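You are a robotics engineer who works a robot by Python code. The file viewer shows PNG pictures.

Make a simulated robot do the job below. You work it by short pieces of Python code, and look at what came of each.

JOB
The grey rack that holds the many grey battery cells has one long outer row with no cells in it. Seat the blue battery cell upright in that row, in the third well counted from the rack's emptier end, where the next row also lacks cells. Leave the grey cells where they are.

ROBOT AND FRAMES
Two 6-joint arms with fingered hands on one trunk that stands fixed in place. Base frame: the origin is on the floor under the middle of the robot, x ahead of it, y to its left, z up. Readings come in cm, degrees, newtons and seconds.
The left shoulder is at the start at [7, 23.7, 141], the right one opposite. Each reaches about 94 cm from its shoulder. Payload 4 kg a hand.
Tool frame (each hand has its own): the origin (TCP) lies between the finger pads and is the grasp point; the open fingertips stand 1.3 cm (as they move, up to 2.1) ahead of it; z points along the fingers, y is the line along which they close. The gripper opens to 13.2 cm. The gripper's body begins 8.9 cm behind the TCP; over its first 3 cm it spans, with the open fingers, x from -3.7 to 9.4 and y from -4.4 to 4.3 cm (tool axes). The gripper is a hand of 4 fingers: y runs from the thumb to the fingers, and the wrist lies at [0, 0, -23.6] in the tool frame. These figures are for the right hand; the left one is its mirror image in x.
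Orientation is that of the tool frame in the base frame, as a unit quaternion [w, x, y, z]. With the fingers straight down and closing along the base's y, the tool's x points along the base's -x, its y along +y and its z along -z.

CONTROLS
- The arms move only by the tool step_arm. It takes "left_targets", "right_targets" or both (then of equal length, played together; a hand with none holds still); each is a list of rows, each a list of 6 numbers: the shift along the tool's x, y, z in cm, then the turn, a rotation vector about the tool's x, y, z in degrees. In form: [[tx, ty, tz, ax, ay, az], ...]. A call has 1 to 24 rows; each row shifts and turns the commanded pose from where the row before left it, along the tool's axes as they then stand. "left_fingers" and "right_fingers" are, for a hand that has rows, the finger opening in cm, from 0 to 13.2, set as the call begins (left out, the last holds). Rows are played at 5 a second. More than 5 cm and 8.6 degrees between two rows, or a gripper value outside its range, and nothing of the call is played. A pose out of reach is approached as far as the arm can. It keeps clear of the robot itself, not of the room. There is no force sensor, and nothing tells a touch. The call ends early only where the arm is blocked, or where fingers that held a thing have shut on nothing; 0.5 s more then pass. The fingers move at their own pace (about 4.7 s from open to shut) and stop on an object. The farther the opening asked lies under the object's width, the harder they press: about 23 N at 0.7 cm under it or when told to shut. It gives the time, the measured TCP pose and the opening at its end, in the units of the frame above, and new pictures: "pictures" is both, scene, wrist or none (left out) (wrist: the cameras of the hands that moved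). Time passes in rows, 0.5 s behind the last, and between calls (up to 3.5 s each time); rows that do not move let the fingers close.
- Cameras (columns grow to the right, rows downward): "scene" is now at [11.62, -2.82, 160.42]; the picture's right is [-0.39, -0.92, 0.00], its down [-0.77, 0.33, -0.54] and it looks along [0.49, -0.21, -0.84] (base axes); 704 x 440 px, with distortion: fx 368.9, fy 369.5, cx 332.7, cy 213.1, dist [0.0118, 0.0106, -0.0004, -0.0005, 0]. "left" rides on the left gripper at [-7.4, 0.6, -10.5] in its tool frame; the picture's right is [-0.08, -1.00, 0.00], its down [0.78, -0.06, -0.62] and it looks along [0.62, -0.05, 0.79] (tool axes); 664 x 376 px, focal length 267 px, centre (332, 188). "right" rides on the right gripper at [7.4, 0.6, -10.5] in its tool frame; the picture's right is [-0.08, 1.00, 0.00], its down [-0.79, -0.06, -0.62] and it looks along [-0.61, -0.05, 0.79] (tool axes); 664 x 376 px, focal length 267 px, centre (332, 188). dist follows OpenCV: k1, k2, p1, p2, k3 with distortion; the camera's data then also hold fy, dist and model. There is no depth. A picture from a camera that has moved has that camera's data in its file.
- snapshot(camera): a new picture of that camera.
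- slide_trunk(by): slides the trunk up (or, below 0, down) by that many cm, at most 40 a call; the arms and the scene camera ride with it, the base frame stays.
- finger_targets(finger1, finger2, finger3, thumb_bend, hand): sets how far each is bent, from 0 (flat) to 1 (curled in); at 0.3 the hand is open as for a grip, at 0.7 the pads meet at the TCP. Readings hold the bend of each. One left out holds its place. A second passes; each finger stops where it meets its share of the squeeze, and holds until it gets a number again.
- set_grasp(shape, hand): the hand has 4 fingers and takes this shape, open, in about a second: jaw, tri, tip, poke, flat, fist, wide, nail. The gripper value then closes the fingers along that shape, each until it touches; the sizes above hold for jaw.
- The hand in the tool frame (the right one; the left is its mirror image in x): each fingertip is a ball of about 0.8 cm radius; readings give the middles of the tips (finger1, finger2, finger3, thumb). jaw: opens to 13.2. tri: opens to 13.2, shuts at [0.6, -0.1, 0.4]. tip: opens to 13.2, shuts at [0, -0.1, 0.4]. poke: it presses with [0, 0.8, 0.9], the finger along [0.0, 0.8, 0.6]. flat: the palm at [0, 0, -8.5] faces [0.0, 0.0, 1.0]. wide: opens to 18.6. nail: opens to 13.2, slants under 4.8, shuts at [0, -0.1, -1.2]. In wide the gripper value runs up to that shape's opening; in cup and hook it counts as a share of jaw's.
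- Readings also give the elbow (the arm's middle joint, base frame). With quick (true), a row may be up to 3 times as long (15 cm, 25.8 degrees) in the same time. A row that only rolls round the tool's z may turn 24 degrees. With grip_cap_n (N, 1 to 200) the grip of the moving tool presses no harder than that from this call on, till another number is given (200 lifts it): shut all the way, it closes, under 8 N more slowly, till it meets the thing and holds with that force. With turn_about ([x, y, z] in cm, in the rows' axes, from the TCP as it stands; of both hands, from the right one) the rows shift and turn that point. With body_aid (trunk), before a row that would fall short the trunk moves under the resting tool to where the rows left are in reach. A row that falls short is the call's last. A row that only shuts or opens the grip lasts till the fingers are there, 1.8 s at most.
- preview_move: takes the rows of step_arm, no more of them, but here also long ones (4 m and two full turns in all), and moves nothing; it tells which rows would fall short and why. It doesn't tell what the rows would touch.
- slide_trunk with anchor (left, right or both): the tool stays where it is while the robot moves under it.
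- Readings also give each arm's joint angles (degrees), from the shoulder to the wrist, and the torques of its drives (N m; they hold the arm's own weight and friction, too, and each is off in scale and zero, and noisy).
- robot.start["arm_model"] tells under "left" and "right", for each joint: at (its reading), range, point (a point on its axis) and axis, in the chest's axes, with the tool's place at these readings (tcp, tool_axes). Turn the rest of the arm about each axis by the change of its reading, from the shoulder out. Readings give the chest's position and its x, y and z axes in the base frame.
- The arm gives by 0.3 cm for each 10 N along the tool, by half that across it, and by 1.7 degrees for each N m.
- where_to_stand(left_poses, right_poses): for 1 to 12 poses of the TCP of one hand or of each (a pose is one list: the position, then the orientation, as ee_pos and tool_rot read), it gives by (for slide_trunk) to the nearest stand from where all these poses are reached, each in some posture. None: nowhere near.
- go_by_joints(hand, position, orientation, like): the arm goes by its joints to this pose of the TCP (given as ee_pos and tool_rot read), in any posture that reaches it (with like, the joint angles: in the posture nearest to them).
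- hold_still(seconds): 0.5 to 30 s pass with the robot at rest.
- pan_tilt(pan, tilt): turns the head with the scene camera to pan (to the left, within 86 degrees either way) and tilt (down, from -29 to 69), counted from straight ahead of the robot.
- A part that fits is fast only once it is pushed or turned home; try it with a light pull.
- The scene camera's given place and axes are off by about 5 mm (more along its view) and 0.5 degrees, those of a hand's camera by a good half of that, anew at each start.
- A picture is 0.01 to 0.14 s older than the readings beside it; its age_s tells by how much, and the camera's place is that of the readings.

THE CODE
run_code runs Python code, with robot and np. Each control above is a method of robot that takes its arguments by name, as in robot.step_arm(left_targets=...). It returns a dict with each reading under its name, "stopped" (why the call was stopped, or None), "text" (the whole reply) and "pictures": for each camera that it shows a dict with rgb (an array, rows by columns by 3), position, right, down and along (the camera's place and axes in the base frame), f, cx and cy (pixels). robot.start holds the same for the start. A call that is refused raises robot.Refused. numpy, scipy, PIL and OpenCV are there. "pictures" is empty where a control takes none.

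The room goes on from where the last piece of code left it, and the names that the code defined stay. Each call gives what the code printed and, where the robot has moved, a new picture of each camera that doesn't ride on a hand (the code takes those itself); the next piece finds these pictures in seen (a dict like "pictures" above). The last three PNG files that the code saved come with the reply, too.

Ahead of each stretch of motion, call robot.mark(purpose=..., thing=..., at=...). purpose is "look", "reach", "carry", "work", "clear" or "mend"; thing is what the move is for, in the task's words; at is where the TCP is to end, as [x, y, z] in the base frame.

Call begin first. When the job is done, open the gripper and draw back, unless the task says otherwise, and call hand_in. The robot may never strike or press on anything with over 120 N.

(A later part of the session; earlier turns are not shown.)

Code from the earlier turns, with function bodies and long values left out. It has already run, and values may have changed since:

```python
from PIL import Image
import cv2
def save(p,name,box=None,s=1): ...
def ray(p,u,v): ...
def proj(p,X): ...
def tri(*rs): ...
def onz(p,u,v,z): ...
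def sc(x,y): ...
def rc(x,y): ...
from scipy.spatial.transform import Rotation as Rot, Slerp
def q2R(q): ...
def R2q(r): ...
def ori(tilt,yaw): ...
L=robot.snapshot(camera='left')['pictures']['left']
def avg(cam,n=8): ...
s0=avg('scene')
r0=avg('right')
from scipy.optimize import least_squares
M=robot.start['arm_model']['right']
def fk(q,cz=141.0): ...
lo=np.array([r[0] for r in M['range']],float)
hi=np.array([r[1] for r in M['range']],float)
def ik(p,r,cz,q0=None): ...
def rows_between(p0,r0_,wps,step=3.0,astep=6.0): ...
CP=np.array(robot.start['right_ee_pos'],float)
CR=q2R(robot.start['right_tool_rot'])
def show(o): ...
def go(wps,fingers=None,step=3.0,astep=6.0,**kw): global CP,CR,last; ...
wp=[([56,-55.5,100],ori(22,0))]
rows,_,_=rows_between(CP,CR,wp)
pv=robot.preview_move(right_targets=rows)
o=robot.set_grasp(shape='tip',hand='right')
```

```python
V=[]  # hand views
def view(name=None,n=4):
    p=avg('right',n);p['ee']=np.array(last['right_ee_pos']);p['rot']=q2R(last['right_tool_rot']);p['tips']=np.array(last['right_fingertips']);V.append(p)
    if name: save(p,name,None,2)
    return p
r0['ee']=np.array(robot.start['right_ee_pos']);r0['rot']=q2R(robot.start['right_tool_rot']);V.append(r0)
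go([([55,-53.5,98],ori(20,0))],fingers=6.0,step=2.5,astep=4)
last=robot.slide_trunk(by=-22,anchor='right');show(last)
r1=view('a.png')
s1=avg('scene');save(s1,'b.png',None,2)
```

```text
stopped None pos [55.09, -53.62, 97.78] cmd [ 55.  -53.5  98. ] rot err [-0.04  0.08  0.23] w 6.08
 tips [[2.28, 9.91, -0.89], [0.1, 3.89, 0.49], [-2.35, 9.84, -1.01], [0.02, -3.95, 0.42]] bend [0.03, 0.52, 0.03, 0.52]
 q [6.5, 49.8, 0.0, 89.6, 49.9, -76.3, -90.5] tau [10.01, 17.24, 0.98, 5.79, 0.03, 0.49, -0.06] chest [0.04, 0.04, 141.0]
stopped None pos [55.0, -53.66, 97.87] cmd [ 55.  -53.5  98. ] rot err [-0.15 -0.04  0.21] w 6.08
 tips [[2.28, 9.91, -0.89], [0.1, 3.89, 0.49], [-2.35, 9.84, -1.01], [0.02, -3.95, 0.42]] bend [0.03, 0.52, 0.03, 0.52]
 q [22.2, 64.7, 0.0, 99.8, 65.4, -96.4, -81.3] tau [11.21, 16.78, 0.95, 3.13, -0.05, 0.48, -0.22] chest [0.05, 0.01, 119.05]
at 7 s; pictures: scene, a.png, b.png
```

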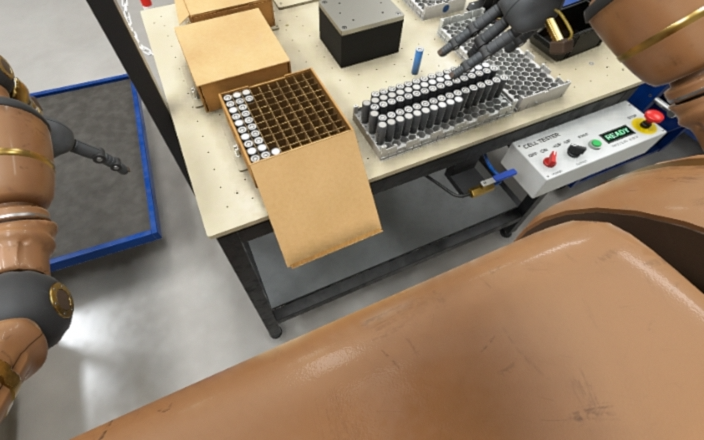

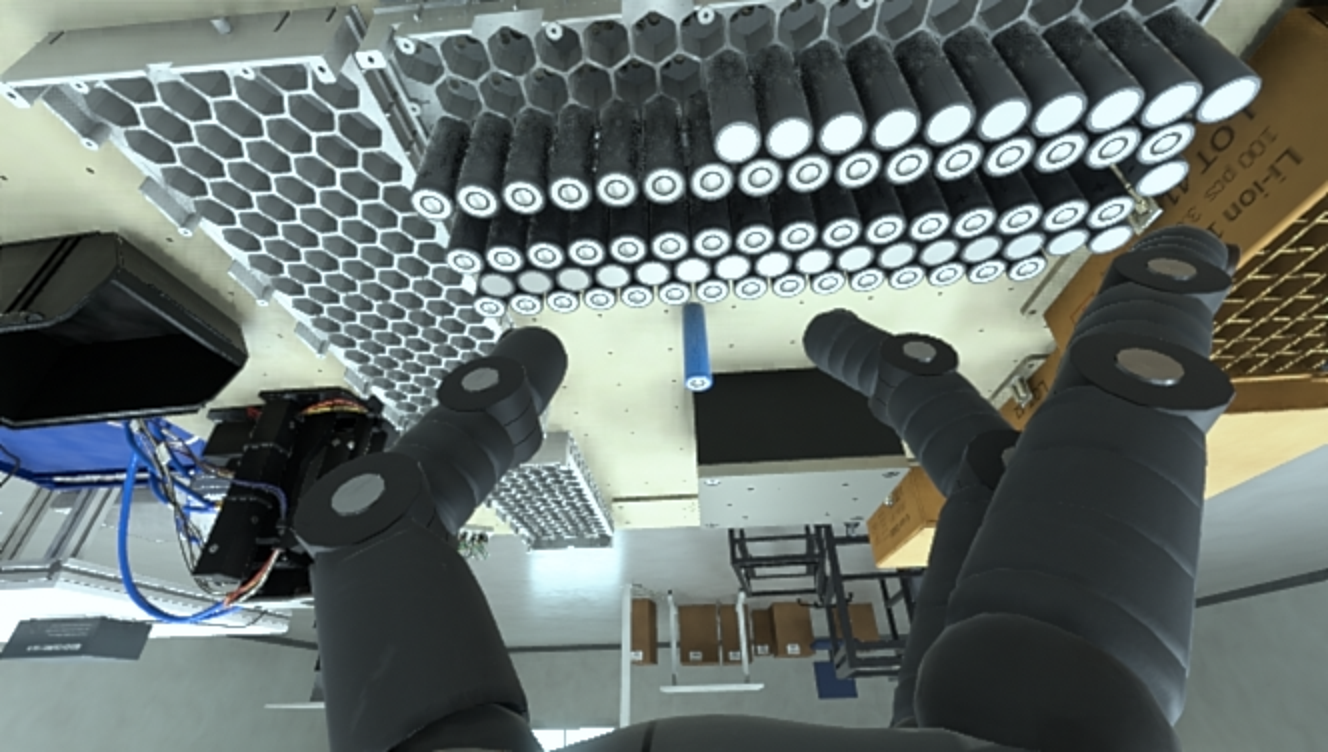

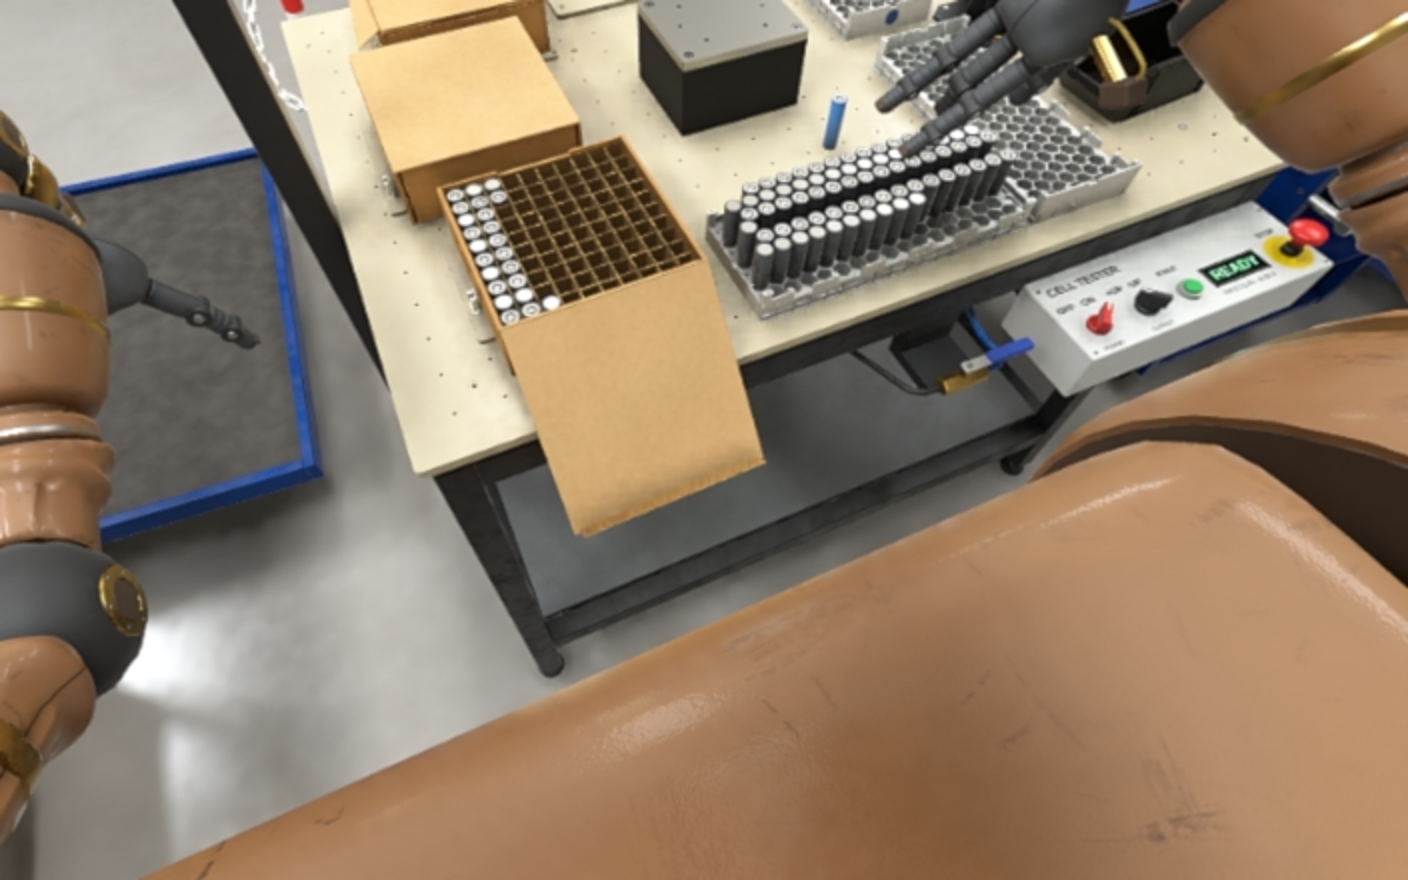

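```python
save(r1,'a.png',(170,0,370,130),7)
from scipy.ndimage import map_coordinates
# lattice: row j (0 = empty outer row), index i from the emptier end
def lat(P,i,j,z=None):
    x0,y0,yaw,py,px,zt=P
    a=np.asarray(j)*px; b=(np.asarray(i)+0.5*(np.asarray(j)%2))*py
    c,s=np.cos(np.radians(yaw)),np.sin(np.radians(yaw))
    return np.stack([x0+c*a-s*b,y0+s*a+c*b,np.zeros_like(a+b)+(zt if z is None else z)],-1)
obs=[(r1,0,2,rc(433,204)),(r1,5,2,rc(664,185)),(r1,15,2,rc(1166,142)),(r1,6,1,rc(738,142)),(r1,15,1,rc(1229,97)),(r1,0,4,rc(464,261)),(r1,15,4,rc(1112,211)),(r1,14,6,rc(1026,268)),
 (r0,6,1,rc(609,419)),(r0,15,1,rc(861,401)),(r0,1,2,(190+222/5-.5,140+411/5-.5)),(r0,14,6,(190+1072/5-.5,140+513/5-.5)),(r0,0,4,(190+196/5-.5,140+492/5-.5))]
f=lambda P:np.concatenate([proj(p,lat(P,i,j))[0]-uv for p,i,j,uv in obs])
s=least_squares(f,[56,-64,1,2,1.73,86.5]);P=s.x;print(P,s.fun)
def circ(c,r,n=48):
    a=np.linspace(0,2*np.pi,n,endpoint=False);return np.array(c)+r*np.stack([np.cos(a),np.sin(a),0*a],1)
def fit_top(p,c,r=0.88):
    g=p['f32'].mean(2);c=np.array(c,float)
    for it in range(3):
        rr=np.linspace(r-.22,r+.18,21)
        I=np.array([map_coordinates(g,proj(p,circ(c,x))[:,::-1].T,order=3,mode='nearest',prefilter=False) for x in rr])
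        G=np.clip(-np.diff(I,axis=0),0,None)**3;rm=(rr[1:]+rr[:-1])/2
        e=(G*rm[:,None]).sum(0)/(G.sum(0)+1e-9);w=G.sum(0)**(1/3);w=np.minimum(w/np.median(w),1)
        a=np.linspace(0,2*np.pi,48,endpoint=False);A=np.stack([np.cos(a),np.sin(a),np.ones(48)],1)
        x=np.linalg.lstsq(A*w[:,None],e*w,rcond=None)[0];c[:2]+=x[:2]
    return c,x[2],np.std((A@x-e)*w)
cells=[(i,1) for i in range(6,16)]+[(i,2) for i in range(1,16)]+[(i,4) for i in range(1,16)]
OB={}
for k,p in enumerate((r0,r1)):
    OB[k]=[];rs=[]
    for i,j in cells:
        c,r,e=fit_top(p,lat(P,i,j));OB[k].append((i,j,proj(p,c)[0]));rs.append((r,e))
    print(np.mean(rs,0),np.max(rs,0))
def adj(p,m,d=np.zeros(6)):
    # m: mount error in camera axes; d: pose error in base axes
    q=dict(p);A=np.stack([p['right'],p['down'],p['along']],1)
    q['position']=p['position']+A@m[:3]+d[:3]
    B=Rot.from_rotvec(np.radians(d[3:])).as_matrix()@A@Rot.from_rotvec(np.radians(m[3:6])).as_matrix()
    q['right'],q['down'],q['along']=B.T
    return q
def f(x):
    P=x[:6];m=x[6:12];out=[m[:3]/.3,m[3:]/.3]
    for n,k in enumerate(OB):
        d=x[12+6*n:18+6*n];out+=[d[:3]/.04,d[3:]/.08]
        o=OB[k];out.append(((proj(adj(V[k],m,d),lat(P,[a[0] for a in o],[a[1] for a in o]))-np.array([a[2] for a in o]))/.2).ravel())
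    return np.concatenate(out)
s=least_squares(f,np.r_[P,np.zeros(18)]);np.set_printoptions(precision=3);print(s.x,np.std(s.fun));print(np.sqrt(np.diag(np.linalg.inv(s.jac.T@s.jac)))[:12])
P=s.x[:6];mm=s.x[6:12]
print('blue',tri(ray(adj(r0,mm),190+597/5-.5,140+702/5-.5),ray(adj(r1,mm),*rc(698,382))))
save(r1,'b.png',(320,140,380,200),14)
```

```text
[ 55.68 -63.79   0.7    2.     1.74  86.49] [-0.02  0.15  0.47 -0.18  0.02  0.09  0.14 -0.57 -0.49  0.21  0.61  0.37
 -0.33  0.11  0.89  0.12 -0.42 -0.56  0.13 -0.21 -0.76  0.18  0.05 -0.26
 -0.88  0.22]
[0.85 0.02] [0.87 0.03]
[0.83 0.01] [0.86 0.02]
[ 55.698 -63.812   0.332   1.977   1.709  86.685  -0.006  -0.144   0.101
  -0.392  -0.314   0.105  -0.009  -0.015   0.001  -0.011   0.018   0.008
   0.009   0.015  -0.001   0.006  -0.044  -0.027] 0.38592755025984354
[0.205 0.313 0.186 0.012 0.011 0.363 0.3   0.274 0.201 0.122 0.139 0.131]
blue (array([ 76.197, -52.872,  85.957]), [0.04, 0.04])
at 7 s; pictures: a.png, b.png
```

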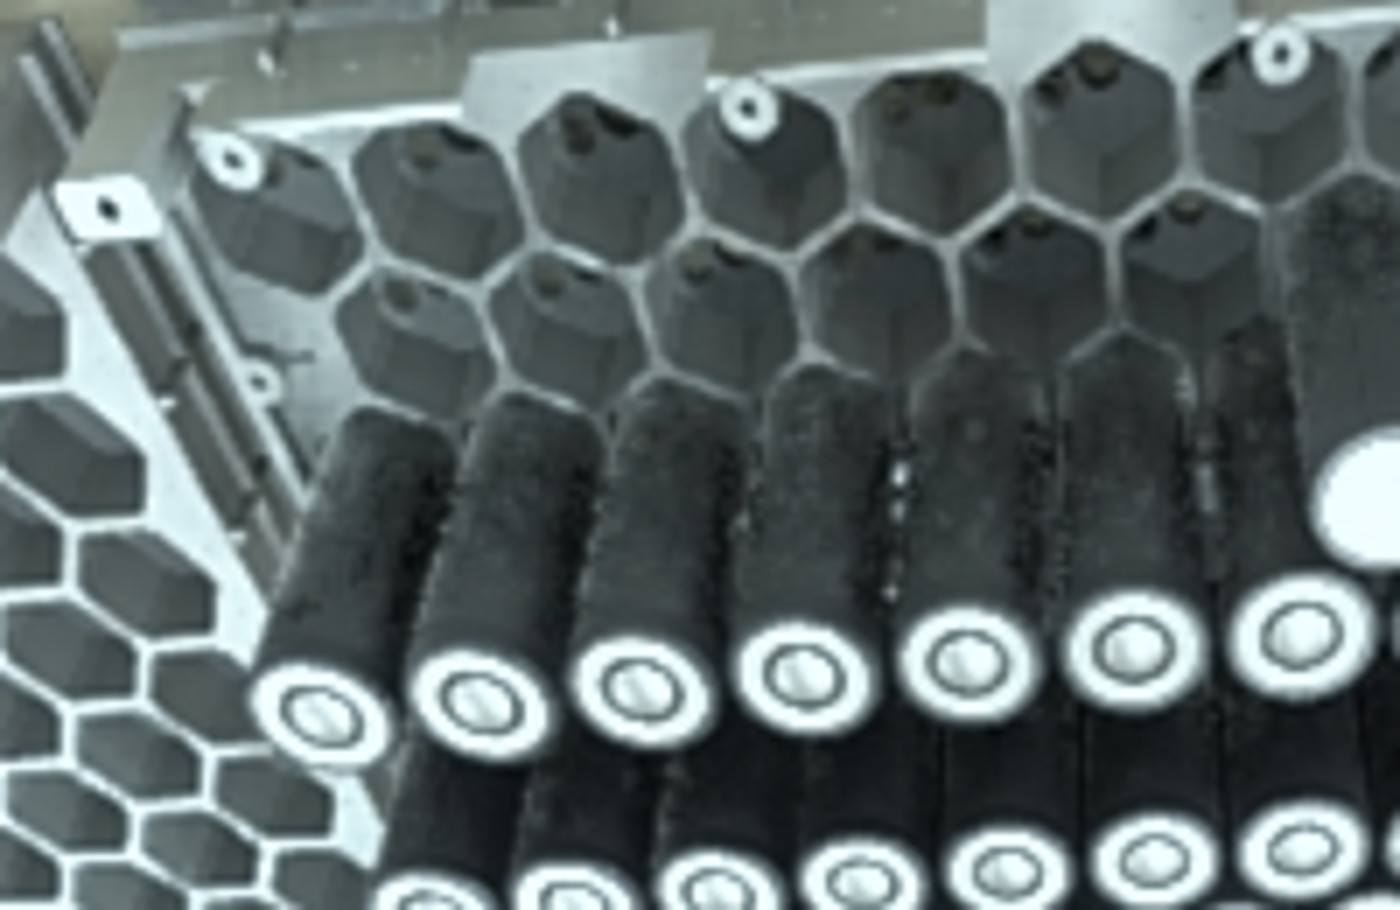

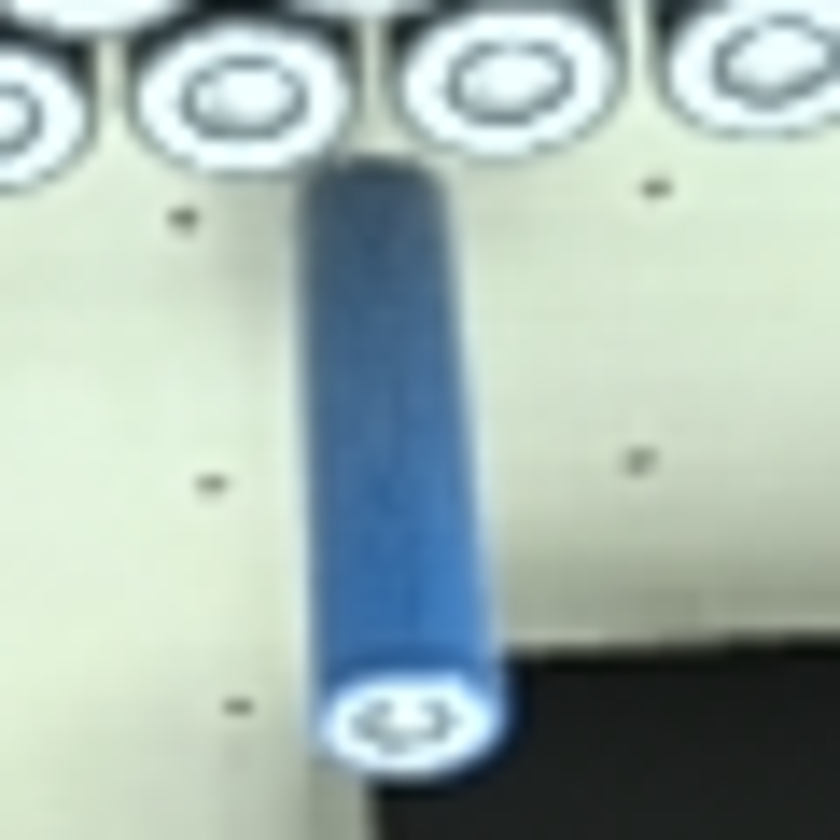

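```python
G=ori(22,-10)
wp=[([68,-52.8,94.5],ori(22,-7)),([74.6,-52.55,89.5],G)]
rows,_,_=rows_between(CP,CR,wp+[([76.1,-52.8,85.1],G)])
pv=robot.preview_move(right_targets=rows);print(pv['text'])
if 'every row is in reach' in pv['text']:
    robot.mark(purpose='reach',thing='blue battery cell',at=[76.1,-52.8,85.2])
    go(wp,fingers=4.0,step=2.2,astep=4)
    r2=view('a.png')
```

```text
every row is in reach
right fingertips at the last pose, as now bent (base frame): [[75.4, -42.7, 84.9], [76.9, -49.2, 84.5], [79.6, -43.5, 86.7], [75.5, -56.9, 84.6]]
stopped None pos [74.55, -52.72, 89.21] cmd [ 74.6  -52.55  89.5 ] rot err [-0.153 -0.088 -0.077] w 4.1
 tips [[2.29, 10.04, -1.0], [0.0, 2.81, 0.47], [-2.34, 9.99, -1.06], [0.03, -2.96, 0.34]] bend [0.02, 0.58, 0.02, 0.58]
 q [53.5, 27.9, 0.0, 53.3, 19.8, -87.4, -96.8] tau [20.97, 8.19, 0.98, 8.25, 0.32, 0.47, -0.08] chest [0.04, -0.01, 119.05]
at 10 s; pictures: scene, a.png
```

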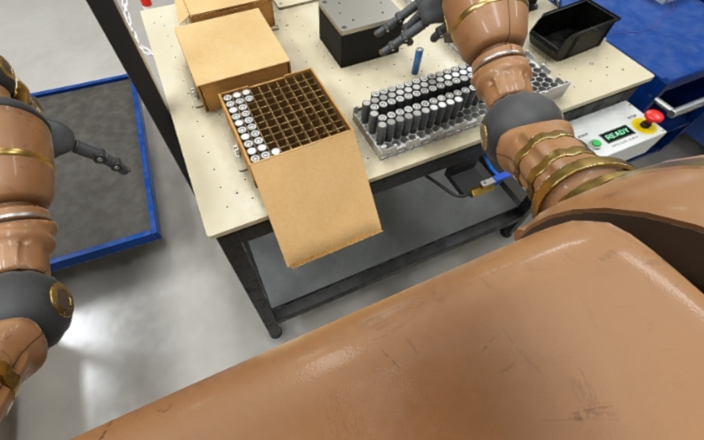

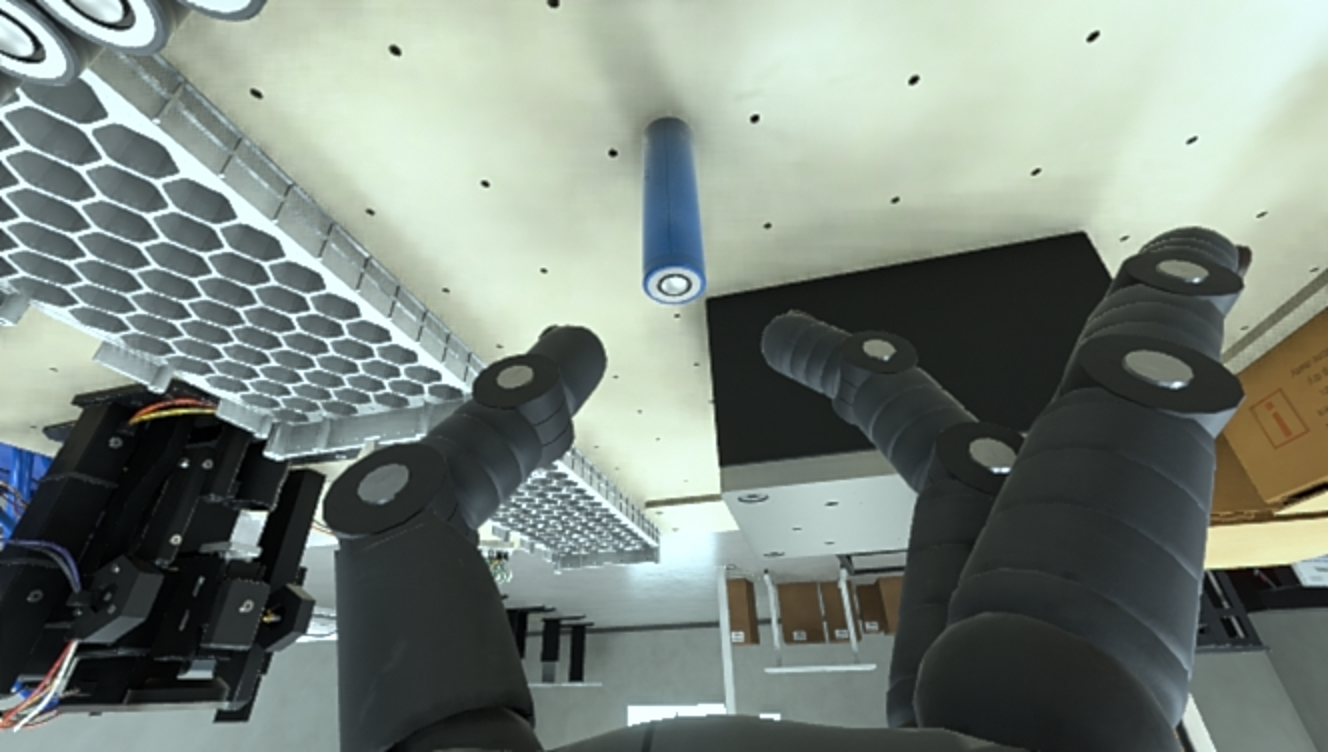

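```python
from scipy import ndimage as ni
def holes(p):
    g=p['f32'].mean(2);bg=ni.median_filter(g,13);d=ni.gaussian_filter(bg-g,0.8)
    mx=(d==ni.maximum_filter(d,7))&(d>10)&(bg>140);out=[]
    for v,u in zip(*np.nonzero(mx)):
        if not(7<u<g.shape[1]-8 and 7<v<g.shape[0]-8):continue
        w=g[v-6:v+7,u-6:u+7];yy,xx=np.mgrid[-6:7,-6:7];rr=np.hypot(xx,yy)
        ring=w[(rr>4.8)&(rr<6.6)]
        if ring.std()>7:continue
        k=np.clip(np.median(ring)-w,0,None)*(rr<4.8);k=np.clip(k-0.15*k.max(),0,None)
        out.append((u+(k*xx).sum()/k.sum(),v+(k*yy).sum()/k.sum()))
    return out
ZT=79.5
def tracks(mm,ZT,ks):
    T=[]
    for k in ks:
        for uv in holes(V[k]):
            o,d=ray(adj(V[k],mm),*uv)
            if d[2]>-.3: continue
            X=onz(adj(V[k],mm),*uv,ZT)
            for t in T:
                if np.linalg.norm(t['X']-X)<0.9 and k not in t['o']: t['o'][k]=uv;break
            else: T.append({'X':X,'o':{k:uv}})
    return [t for t in T if len(t['o'])>1]
T=tracks(mm,ZT,[2,1,0])
for t in T: print(list(t['o']),tri(*[ray(adj(V[k],mm),*uv) for k,uv in t['o'].items()]))
def overlay(p,curves,box,s,name,col=(255,0,0),gam=1.0):
    a=(255*(p['rgb']/255.)**gam).astype(np.uint8)
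    im=Image.fromarray(a).crop(box);im=np.array(im.resize((im.width*s,im.height*s),Image.BICUBIC))
    for c in curves:
        for u,v in (proj(p,c)+.5-box[:2])*s: cv2.circle(im,(int(u),int(v)),1,col,-1)
    Image.fromarray(im).save(name)
def ball(p,c,r):
    d=c-p['position'];d/=np.linalg.norm(d);a=np.cross(d,[0,0,1]);a/=np.linalg.norm(a);b=np.cross(d,a);t=np.linspace(0,2*np.pi,40)
    return c+r*(np.outer(np.cos(t),a)+np.outer(np.sin(t),b))
p=adj(r2,mm);tips=r2['ee']+r2['rot'].apply(r2['tips'])
overlay(p,[ball(p,tips[1],.8),ball(p,tips[3],.95),circ([76.2,-52.87,85.96],.91),circ([76.2,-52.87,79.46],.91)],(250,50,430,210),7,'a.png',gam=.7)
```

```text
[2, 0] (array([ 80.981, -34.819,  79.865]), [0.04, 0.04])
[2, 1, 0] (array([ 81.173, -60.002,  79.679]), [0.05, 0.07, 0.06])
[2, 1, 0] (array([ 95.936, -59.985,  79.864]), [0.2, 0.03, 0.19])
[2, 0] (array([101.564, -60.144,  79.794]), [0.04, 0.04])
[2, 1] (array([111.403, -60.099,  79.975]), [0.11, 0.11])
[1, 0] (array([ 60.509, -84.533,  80.011]), [0.0, 0.0])
[1, 0] (array([ 80.84 , -29.87 ,  79.901]), [0.02, 0.02])
[1, 0] (array([ 90.463, -59.897,  80.166]), [0.02, 0.02])
[1, 0] (array([ 91.082, -65.069,  79.781]), [0.01, 0.01])
at 10 s; pictures: a.png
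```

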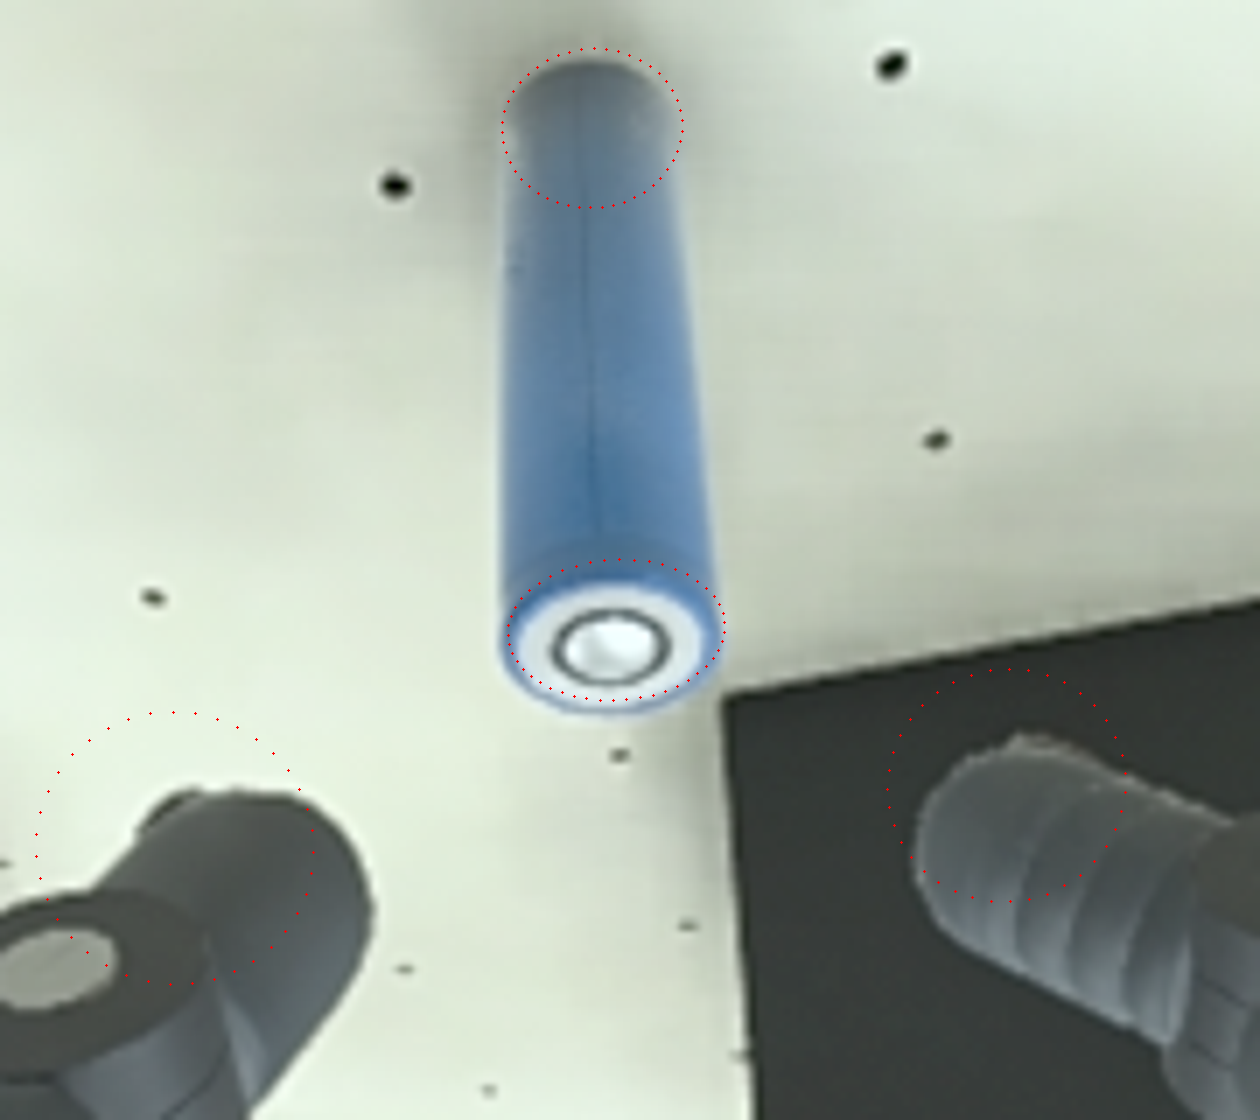

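```python
def tipsW(p): return p['ee']+p['rot'].apply(p['tips'])
r0['tips']=np.array([[2.3,7.38,.5],[0,7.38,.5],[-2.3,7.38,.5],[0,-7.58,.38]])
t=tipsW(r0)
overlay(r0,[ball(r0,x,.8) for x in t],(440,85,600,245),7,'a.png',gam=.55)
overlay(r0,[ball(r0,t[3],.95)],(130,145,270,285),7,'b.png',gam=.55)
s2=avg('scene');t=tipsW(r2)
overlay(s2,[ball(s2,x,.8) for x in t]+[circ([76.2,-52.87,85.96],.91)],(360,0,480,90),9,'c.png',gam=.7)
for p in V:
    print(p['rot'].inv().apply(p['position']-p['ee']),p['rot'].inv().apply(p['along']))
```

```text
[  7.41    0.551 -10.429] [-0.615 -0.049  0.787]
[  7.49    0.489 -10.482] [-0.614 -0.048  0.788]
[  7.195   0.446 -10.599] [-0.614 -0.045  0.788]
at 10 s; pictures: a.png, b.png, c.png
```

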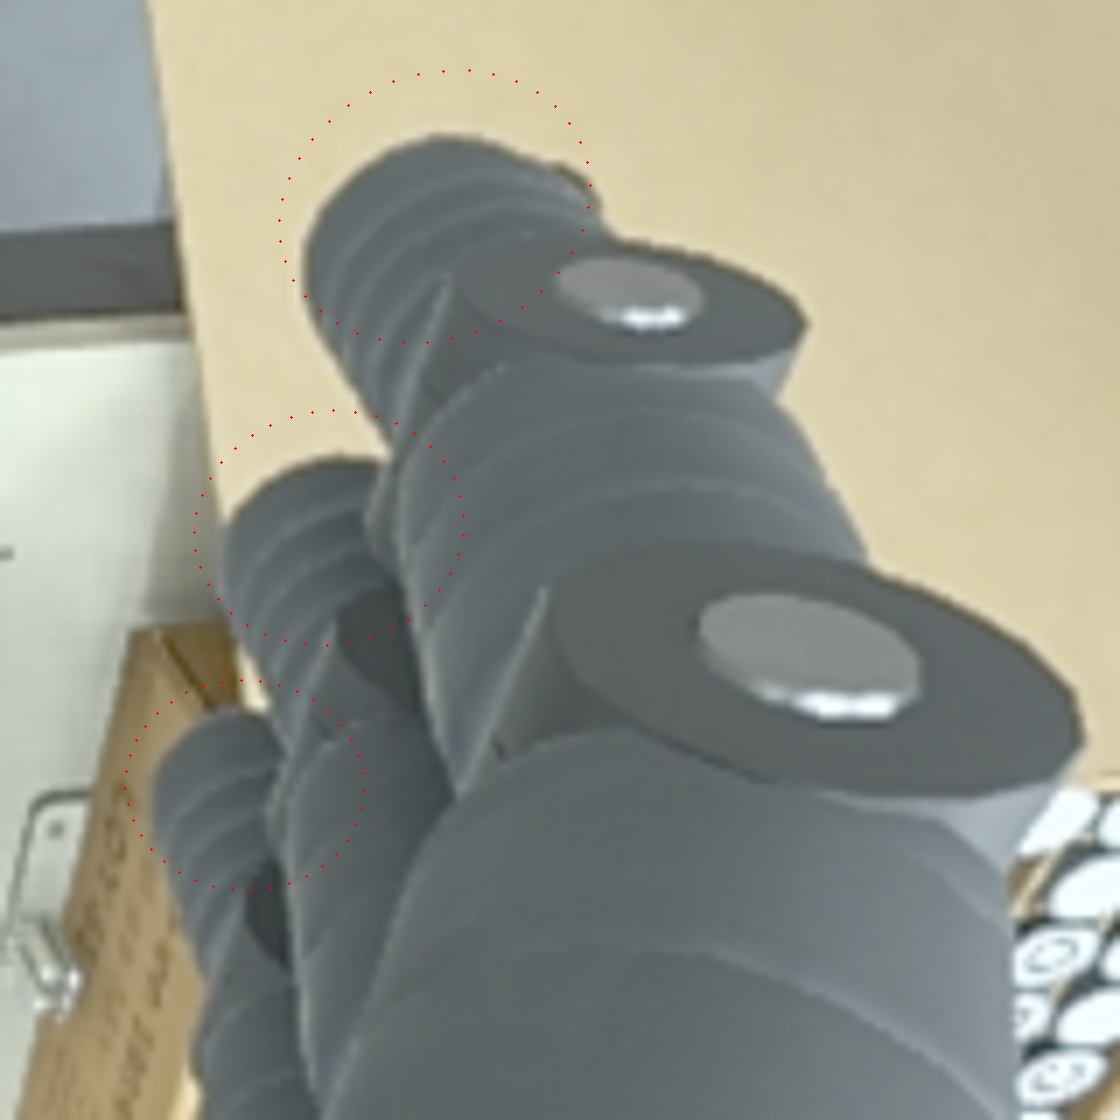

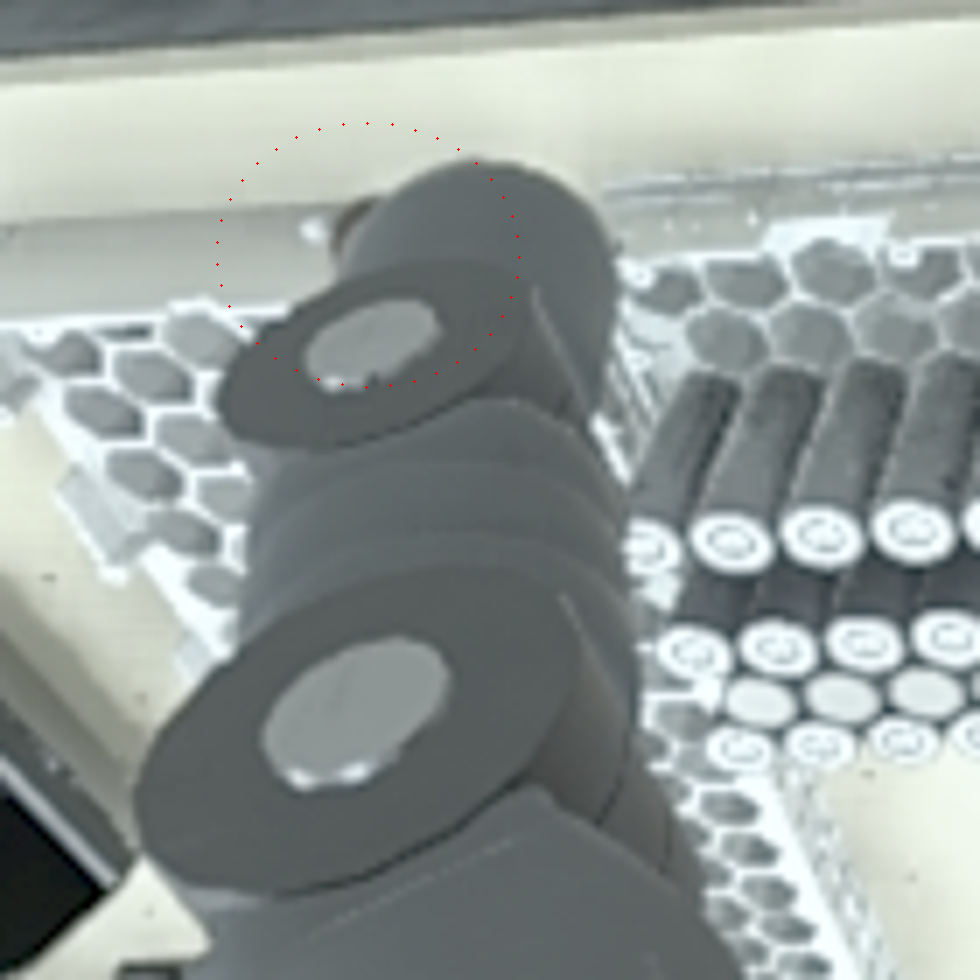

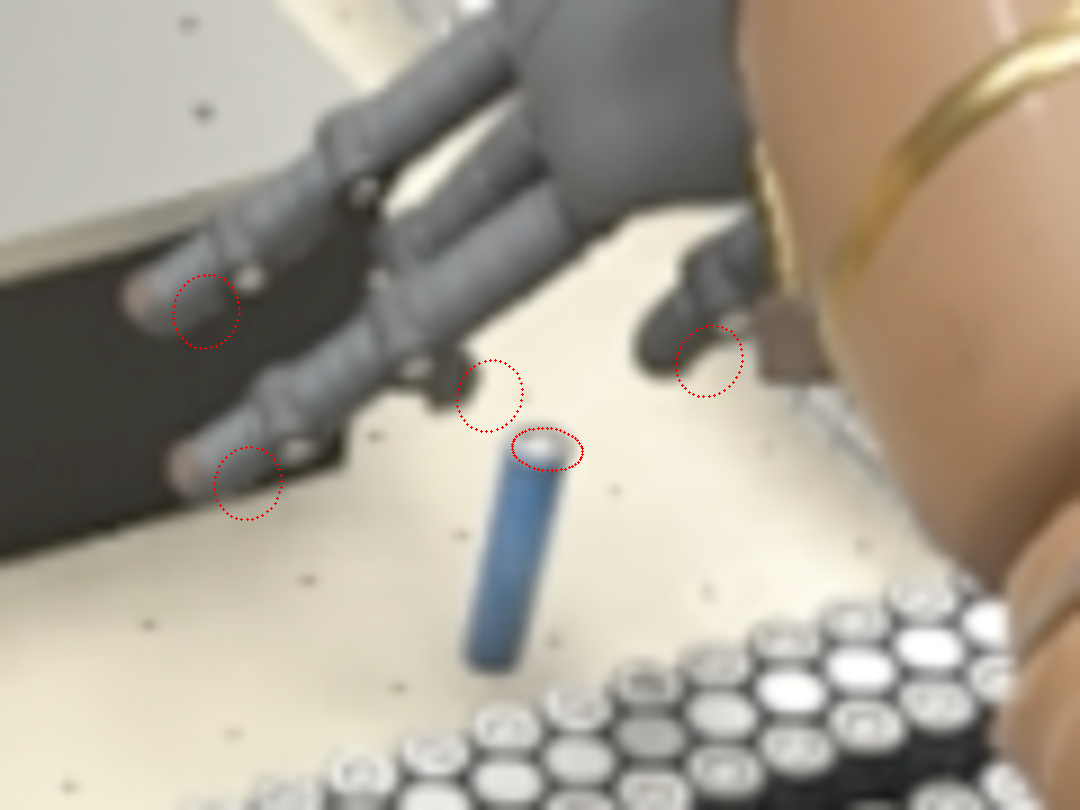

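```python
def zp(box,s,pts): return np.array(pts)/s+np.array(box[:2])-.5
def camA(p): return np.stack([p['right'],p['down'],p['along']],1)
CT=np.array([7.4,0.6,-10.5]);AT=Rot.from_matrix([p['rot'].as_matrix().T@camA(p) for p in V]).mean().as_matrix();print(AT)
def toolcam(m): return adj({'position':CT,'right':AT[:,0],'down':AT[:,1],'along':AT[:,2],'f':267.,'cx':332.,'cy':188.},m)
def toolpose(p):
    R_=Rot.from_matrix(camA(p)@AT.T);return p['position']-R_.apply(CT),R_
for p in V: print(toolpose(p)[0],p['ee'])
SIL=[(r0['tips'][0],0,zp((440,85),7,[(305,265),(315,215),(350,175),(400,145),(450,135),(490,142)])),
(r0['tips'][1],0,zp((440,85),7,[(222,570),(232,520),(265,483),(310,461),(350,456)])),
(r0['tips'][2],0,zp((440,85),7,[(153,810),(162,765),(195,728),(240,711)])),
(r0['tips'][3],1,zp((130,145),7,[(420,176),(480,160),(550,180),(598,228),(614,285)])),
(np.array([0,2.83,.5]),0,zp((250,50),7,[(975,754),(935,785),(915,850),(930,903)])),
(np.array([0,-2.98,.38]),1,zp((250,50),7,[(285,793),(335,822),(365,870),(373,915)]))]
def refine_hole(p,uv):
    g=p['f32'].mean(2);u,v=np.round(uv).astype(int)
    if not(9<u<g.shape[1]-10 and 9<v<g.shape[0]-10):return None
    w=ni.gaussian_filter(g[v-9:v+10,u-9:u+10],.8);w=w-ni.gaussian_filter(w,3);w=w[6:13,6:13];a,b=np.unravel_index(w.argmin(),w.shape)
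    if min(a,b)==0 or max(a,b)==6: return None
    v+=a-3;u+=b-3
    w=g[v-5:v+6,u-5:u+6];yy,xx=np.mgrid[-5:6,-5:6];rr=np.hypot(xx,yy);rg=(rr>4.2)&(rr<5.7)
    A=np.stack([xx,yy,xx*0+1],-1);c=np.linalg.lstsq(A[rg],w[rg],rcond=None)[0];k=A@c-w
    if k[rg].std()>6 or c[2]<130 or k.max()<15:return None
    k=np.clip(k-.2*k.max(),0,None)*(rr<4.2)
    return (u+(k*xx).sum()/k.sum(),v+(k*yy).sum()/k.sum())
H0=[onz(adj(r2,mm),*rc(*a),79.75) for a in [(395,50),(256,93),(613,153),(755,118),(913,80),(1093,36),(485,184),(370,211),(767,225),(895,200),(1036,171),(1191,140),(544,270),(445,290),(677,316),(1262,214),(639,411)]]
SV=[s0,s1,s2]
HO=[]
for n,X in enumerate(H0):
    for k,p in enumerate(V):
        uv=refine_hole(p,proj(adj(p,mm),X)[0])
        if uv: HO.append(('h',k,n,np.array(uv)))
    for k,p in enumerate(SV[:2]):
        uv=refine_hole(p,proj(p,X)[0]+[-1,0])
        if uv: HO.append(('s',k,n,np.array(uv)))
print(len(HO))
SOB={}
for k,p in enumerate(SV[:2]):
    SOB[k]=[]
    q=dict(p);q['cx']=p['cx']-1
    for i,j in cells:
        if i<6: continue
        c,r,e=fit_top(q,lat(P,i,j));c,r,e=fit_top(q,c)
        if e<.05: SOB[k].append((i,j,proj(q,c)[0]))
    print(len(SOB[k]))
BO=[('h',0,zp((190,140),5,(597,702))),('h',1,zp((320,140),14,(408,722))),('h',2,zp((250,50),7,(610,646))),('s',0,np.array(sc(507,180))),('s',1,zp((360,0),9,(537,446)))]
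def ba(x,ret=False,usesil=1):
    nv=len(V);P=x[:6];m=x[6:12];ms=x[12:18];zt=x[18];B=x[19:22];rad=x[22:24];D=x[24:24+6*(nv+2)].reshape(-1,6);H=x[24+6*(nv+2):].reshape(-1,2)
    C={('h',k):adj(V[k],m,D[k+2]) for k in range(nv)};C.update({('s',k):adj(SV[k],ms,D[k]) for k in range(2)})
    o={'pri':np.r_[m/.3,ms/.6,(D/[.05,.05,.05,.1,.1,.1]).ravel(),(rad-[.8,.9])/.05]}
    l=[]
    for t,OO in(('h',OB),('s',SOB)):
        for k,a in OO.items(): l.append(((proj(C[t,k],lat(P,[b[0] for b in a],[b[1] for b in a]))-np.array([b[2] for b in a]))/.25).ravel())
    o['lat']=np.concatenate(l)
    o['hol']=np.concatenate([(proj(C[t,k],np.r_[H[n],zt])[0]-uv)/.25 for t,k,n,uv in HO])
    o['blu']=np.concatenate([(proj(C[t,k],B)[0]-uv)/.3 for t,k,uv in BO])
    tc=toolcam(m);l=[]
    for c,ri,pts in SIL:
        for uv in pts:
            oo,d=ray(tc,*uv);l.append((np.linalg.norm(np.cross(c-oo,d))-rad[ri])/.06*usesil)
    o['sil']=np.array(l)
    return (o,C) if ret else np.concatenate(list(o.values()))
for us in (0,1):
    s=least_squares(ba,np.r_[P,mm,np.zeros(6),79.8,76.2,-52.9,86.2,.8,.9,np.zeros(30),np.array(H0)[:,:2].ravel()],loss='soft_l1',f_scale=2,kwargs={'usesil':us})
    x=s.x;o,C=ba(x,True);sd=np.sqrt(np.diag(np.linalg.pinv(s.jac.T@s.jac)))
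    print('P',x[:6],'m',x[6:12],'+-',sd[6:12],'ms',x[12:18],'zt',x[18],'B',x[19:22],'rad',x[22:24],'cam',toolcam(x[6:12])['position']);print({k:round(v.std(),2) for k,v in o.items()});print(x[24:54].reshape(-1,6));print(o['sil'])
```

```text
[[-0.077 -0.785 -0.614]
 [ 0.997 -0.061 -0.047]
 [-0.001 -0.616  0.788]]
[ 38.987 -45.299 104.515] [ 38.99 -45.23 104.58]
[ 54.915 -53.78   97.814] [ 55.   -53.66  97.87]
[ 74.68 -52.87  89.38] [ 74.55 -52.72  89.21]
45
30
30
code12:65: RuntimeWarning: invalid value encountered in sqrt
  x=s.x;o,C=ba(x,True);sd=np.sqrt(np.diag(np.linalg.pinv(s.jac.T@s.jac)))
P [ 55.664 -63.973   0.383   1.981   1.713  86.677] m [-0.147 -0.2    0.019 -0.428 -0.302  0.086] +- [0.261 0.228 0.181 0.125 0.118 0.105] ms [-0.044  0.122  0.148  0.154  0.194  0.588] zt 79.89867177566158 B [ 75.786 -52.98   86.271] rad [0.8 0.9] cam [  7.557   0.465 -10.361]
{'pri': np.float64(0.42), 'lat': np.float64(0.47), 'hol': np.float64(0.49), 'blu': np.float64(0.37), 'sil': np.float64(4.08)}
[[-0.013 -0.007 -0.004 -0.01   0.035 -0.01 ]
 [ 0.013  0.007  0.002  0.011 -0.041 -0.006]
 [-0.02  -0.013  0.003 -0.011  0.018  0.018]
 [ 0.04   0.     0.025  0.022 -0.046  0.005]
 [-0.018  0.012 -0.027 -0.016 -0.008 -0.052]]
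[ 0.104 -0.998 -2.711 -4.138 -5.057 -5.636 -0.292 -1.496 -2.825 -3.78
 -4.195 -0.686 -1.576 -2.372 -2.888 -3.877  0.719  4.778  7.575  8.976
 -4.162 -3.726 -2.415 -0.763  1.436  4.394  6.295  7.298]
P [ 55.159 -64.217   0.455   1.982   1.711  86.82 ] m [-0.455 -0.322 -0.483 -0.267 -0.267  0.026] +- [0.046 0.042 0.063 0.115 0.108 0.095] ms [ 0.276  0.198 -0.185  0.015  0.279  0.506] zt 80.0158158892944 B [ 75.229 -53.183  86.389] rad [0.812 0.948] cam [  7.985   0.189 -10.681]
{'pri': np.float64(0.62), 'lat': np.float64(0.48), 'hol': np.float64(0.49), 'blu': np.float64(0.35), 'sil': np.float64(0.4)}
[[-0.005 -0.006 -0.002 -0.006  0.029  0.001]
 [ 0.003  0.005  0.003  0.006 -0.03  -0.016]
 [-0.05  -0.002 -0.046 -0.012  0.06   0.025]
 [ 0.066  0.018  0.057  0.055 -0.069  0.024]
 [-0.008 -0.014 -0.008 -0.038 -0.026 -0.057]]
[-0.12   0.601  0.441  0.281 -0.137 -0.898 -0.358  0.035 -0.046 -0.225
 -0.48  -0.318 -0.094 -0.012 -0.194 -0.838  0.094  0.26   0.227  0.183
  0.365  0.843  0.534  0.089 -0.024  0.353  0.344  0.39 ]
at 10 s; pictures: none, as the robot has not moved
```

```python
X=x.copy();P=X[:6];mm=X[6:12];ms=X[12:18];B=X[19:22];ZT=X[18]
here=toolpose(r2)[0]+X[48:51]
goal=np.array([B[0],B[1],85.15])-G.apply([0,0,.45]);print(goal,goal-here)
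robot.mark(purpose='reach',thing='blue battery cell',at=[float(v) for v in goal])
go([(CP+goal-here,G)],fingers=3.0,step=0.8)
r3=view('a.png');p=adj(r3,mm);tp,tr=toolpose(r3);print(tp,'cell in tool',tr.inv().apply(np.r_[B[:2],85.15]-tp))
t=tp+tr.apply(r3['tips'])
overlay(p,[ball(p,t[1],.8),ball(p,t[3],.95),circ(B,.91),circ([B[0],B[1],ZT],.91)],(260,70,430,230),7,'b.png',gam=.7)
```

```text
[ 75.063 -53.153  85.567] [ 0.39  -0.269 -3.805]
stopped None pos [75.05, -52.95, 85.54] cmd [ 74.99  -52.819  85.695] rot err [-0.153 -0.088 -0.077] w 2.93
 tips [[2.35, 10.33, -1.31], [-0.1, 2.28, 0.51], [-2.27, 10.28, -1.18], [0.07, -2.4, 0.43]] bend [0.0, 0.61, 0.02, 0.61]
 q [52.7, 27.1, 0.0, 48.5, 19.5, -81.9, -98.0] tau [20.77, 7.88, 0.79, 7.92, 0.14, 0.45, -0.07] chest [0.07, 0.01, 119.05]
[ 75.048 -53.172  85.461] cell in tool [-0.049  0.022  0.355]
at 11 s; pictures: scene, a.png, b.png
```

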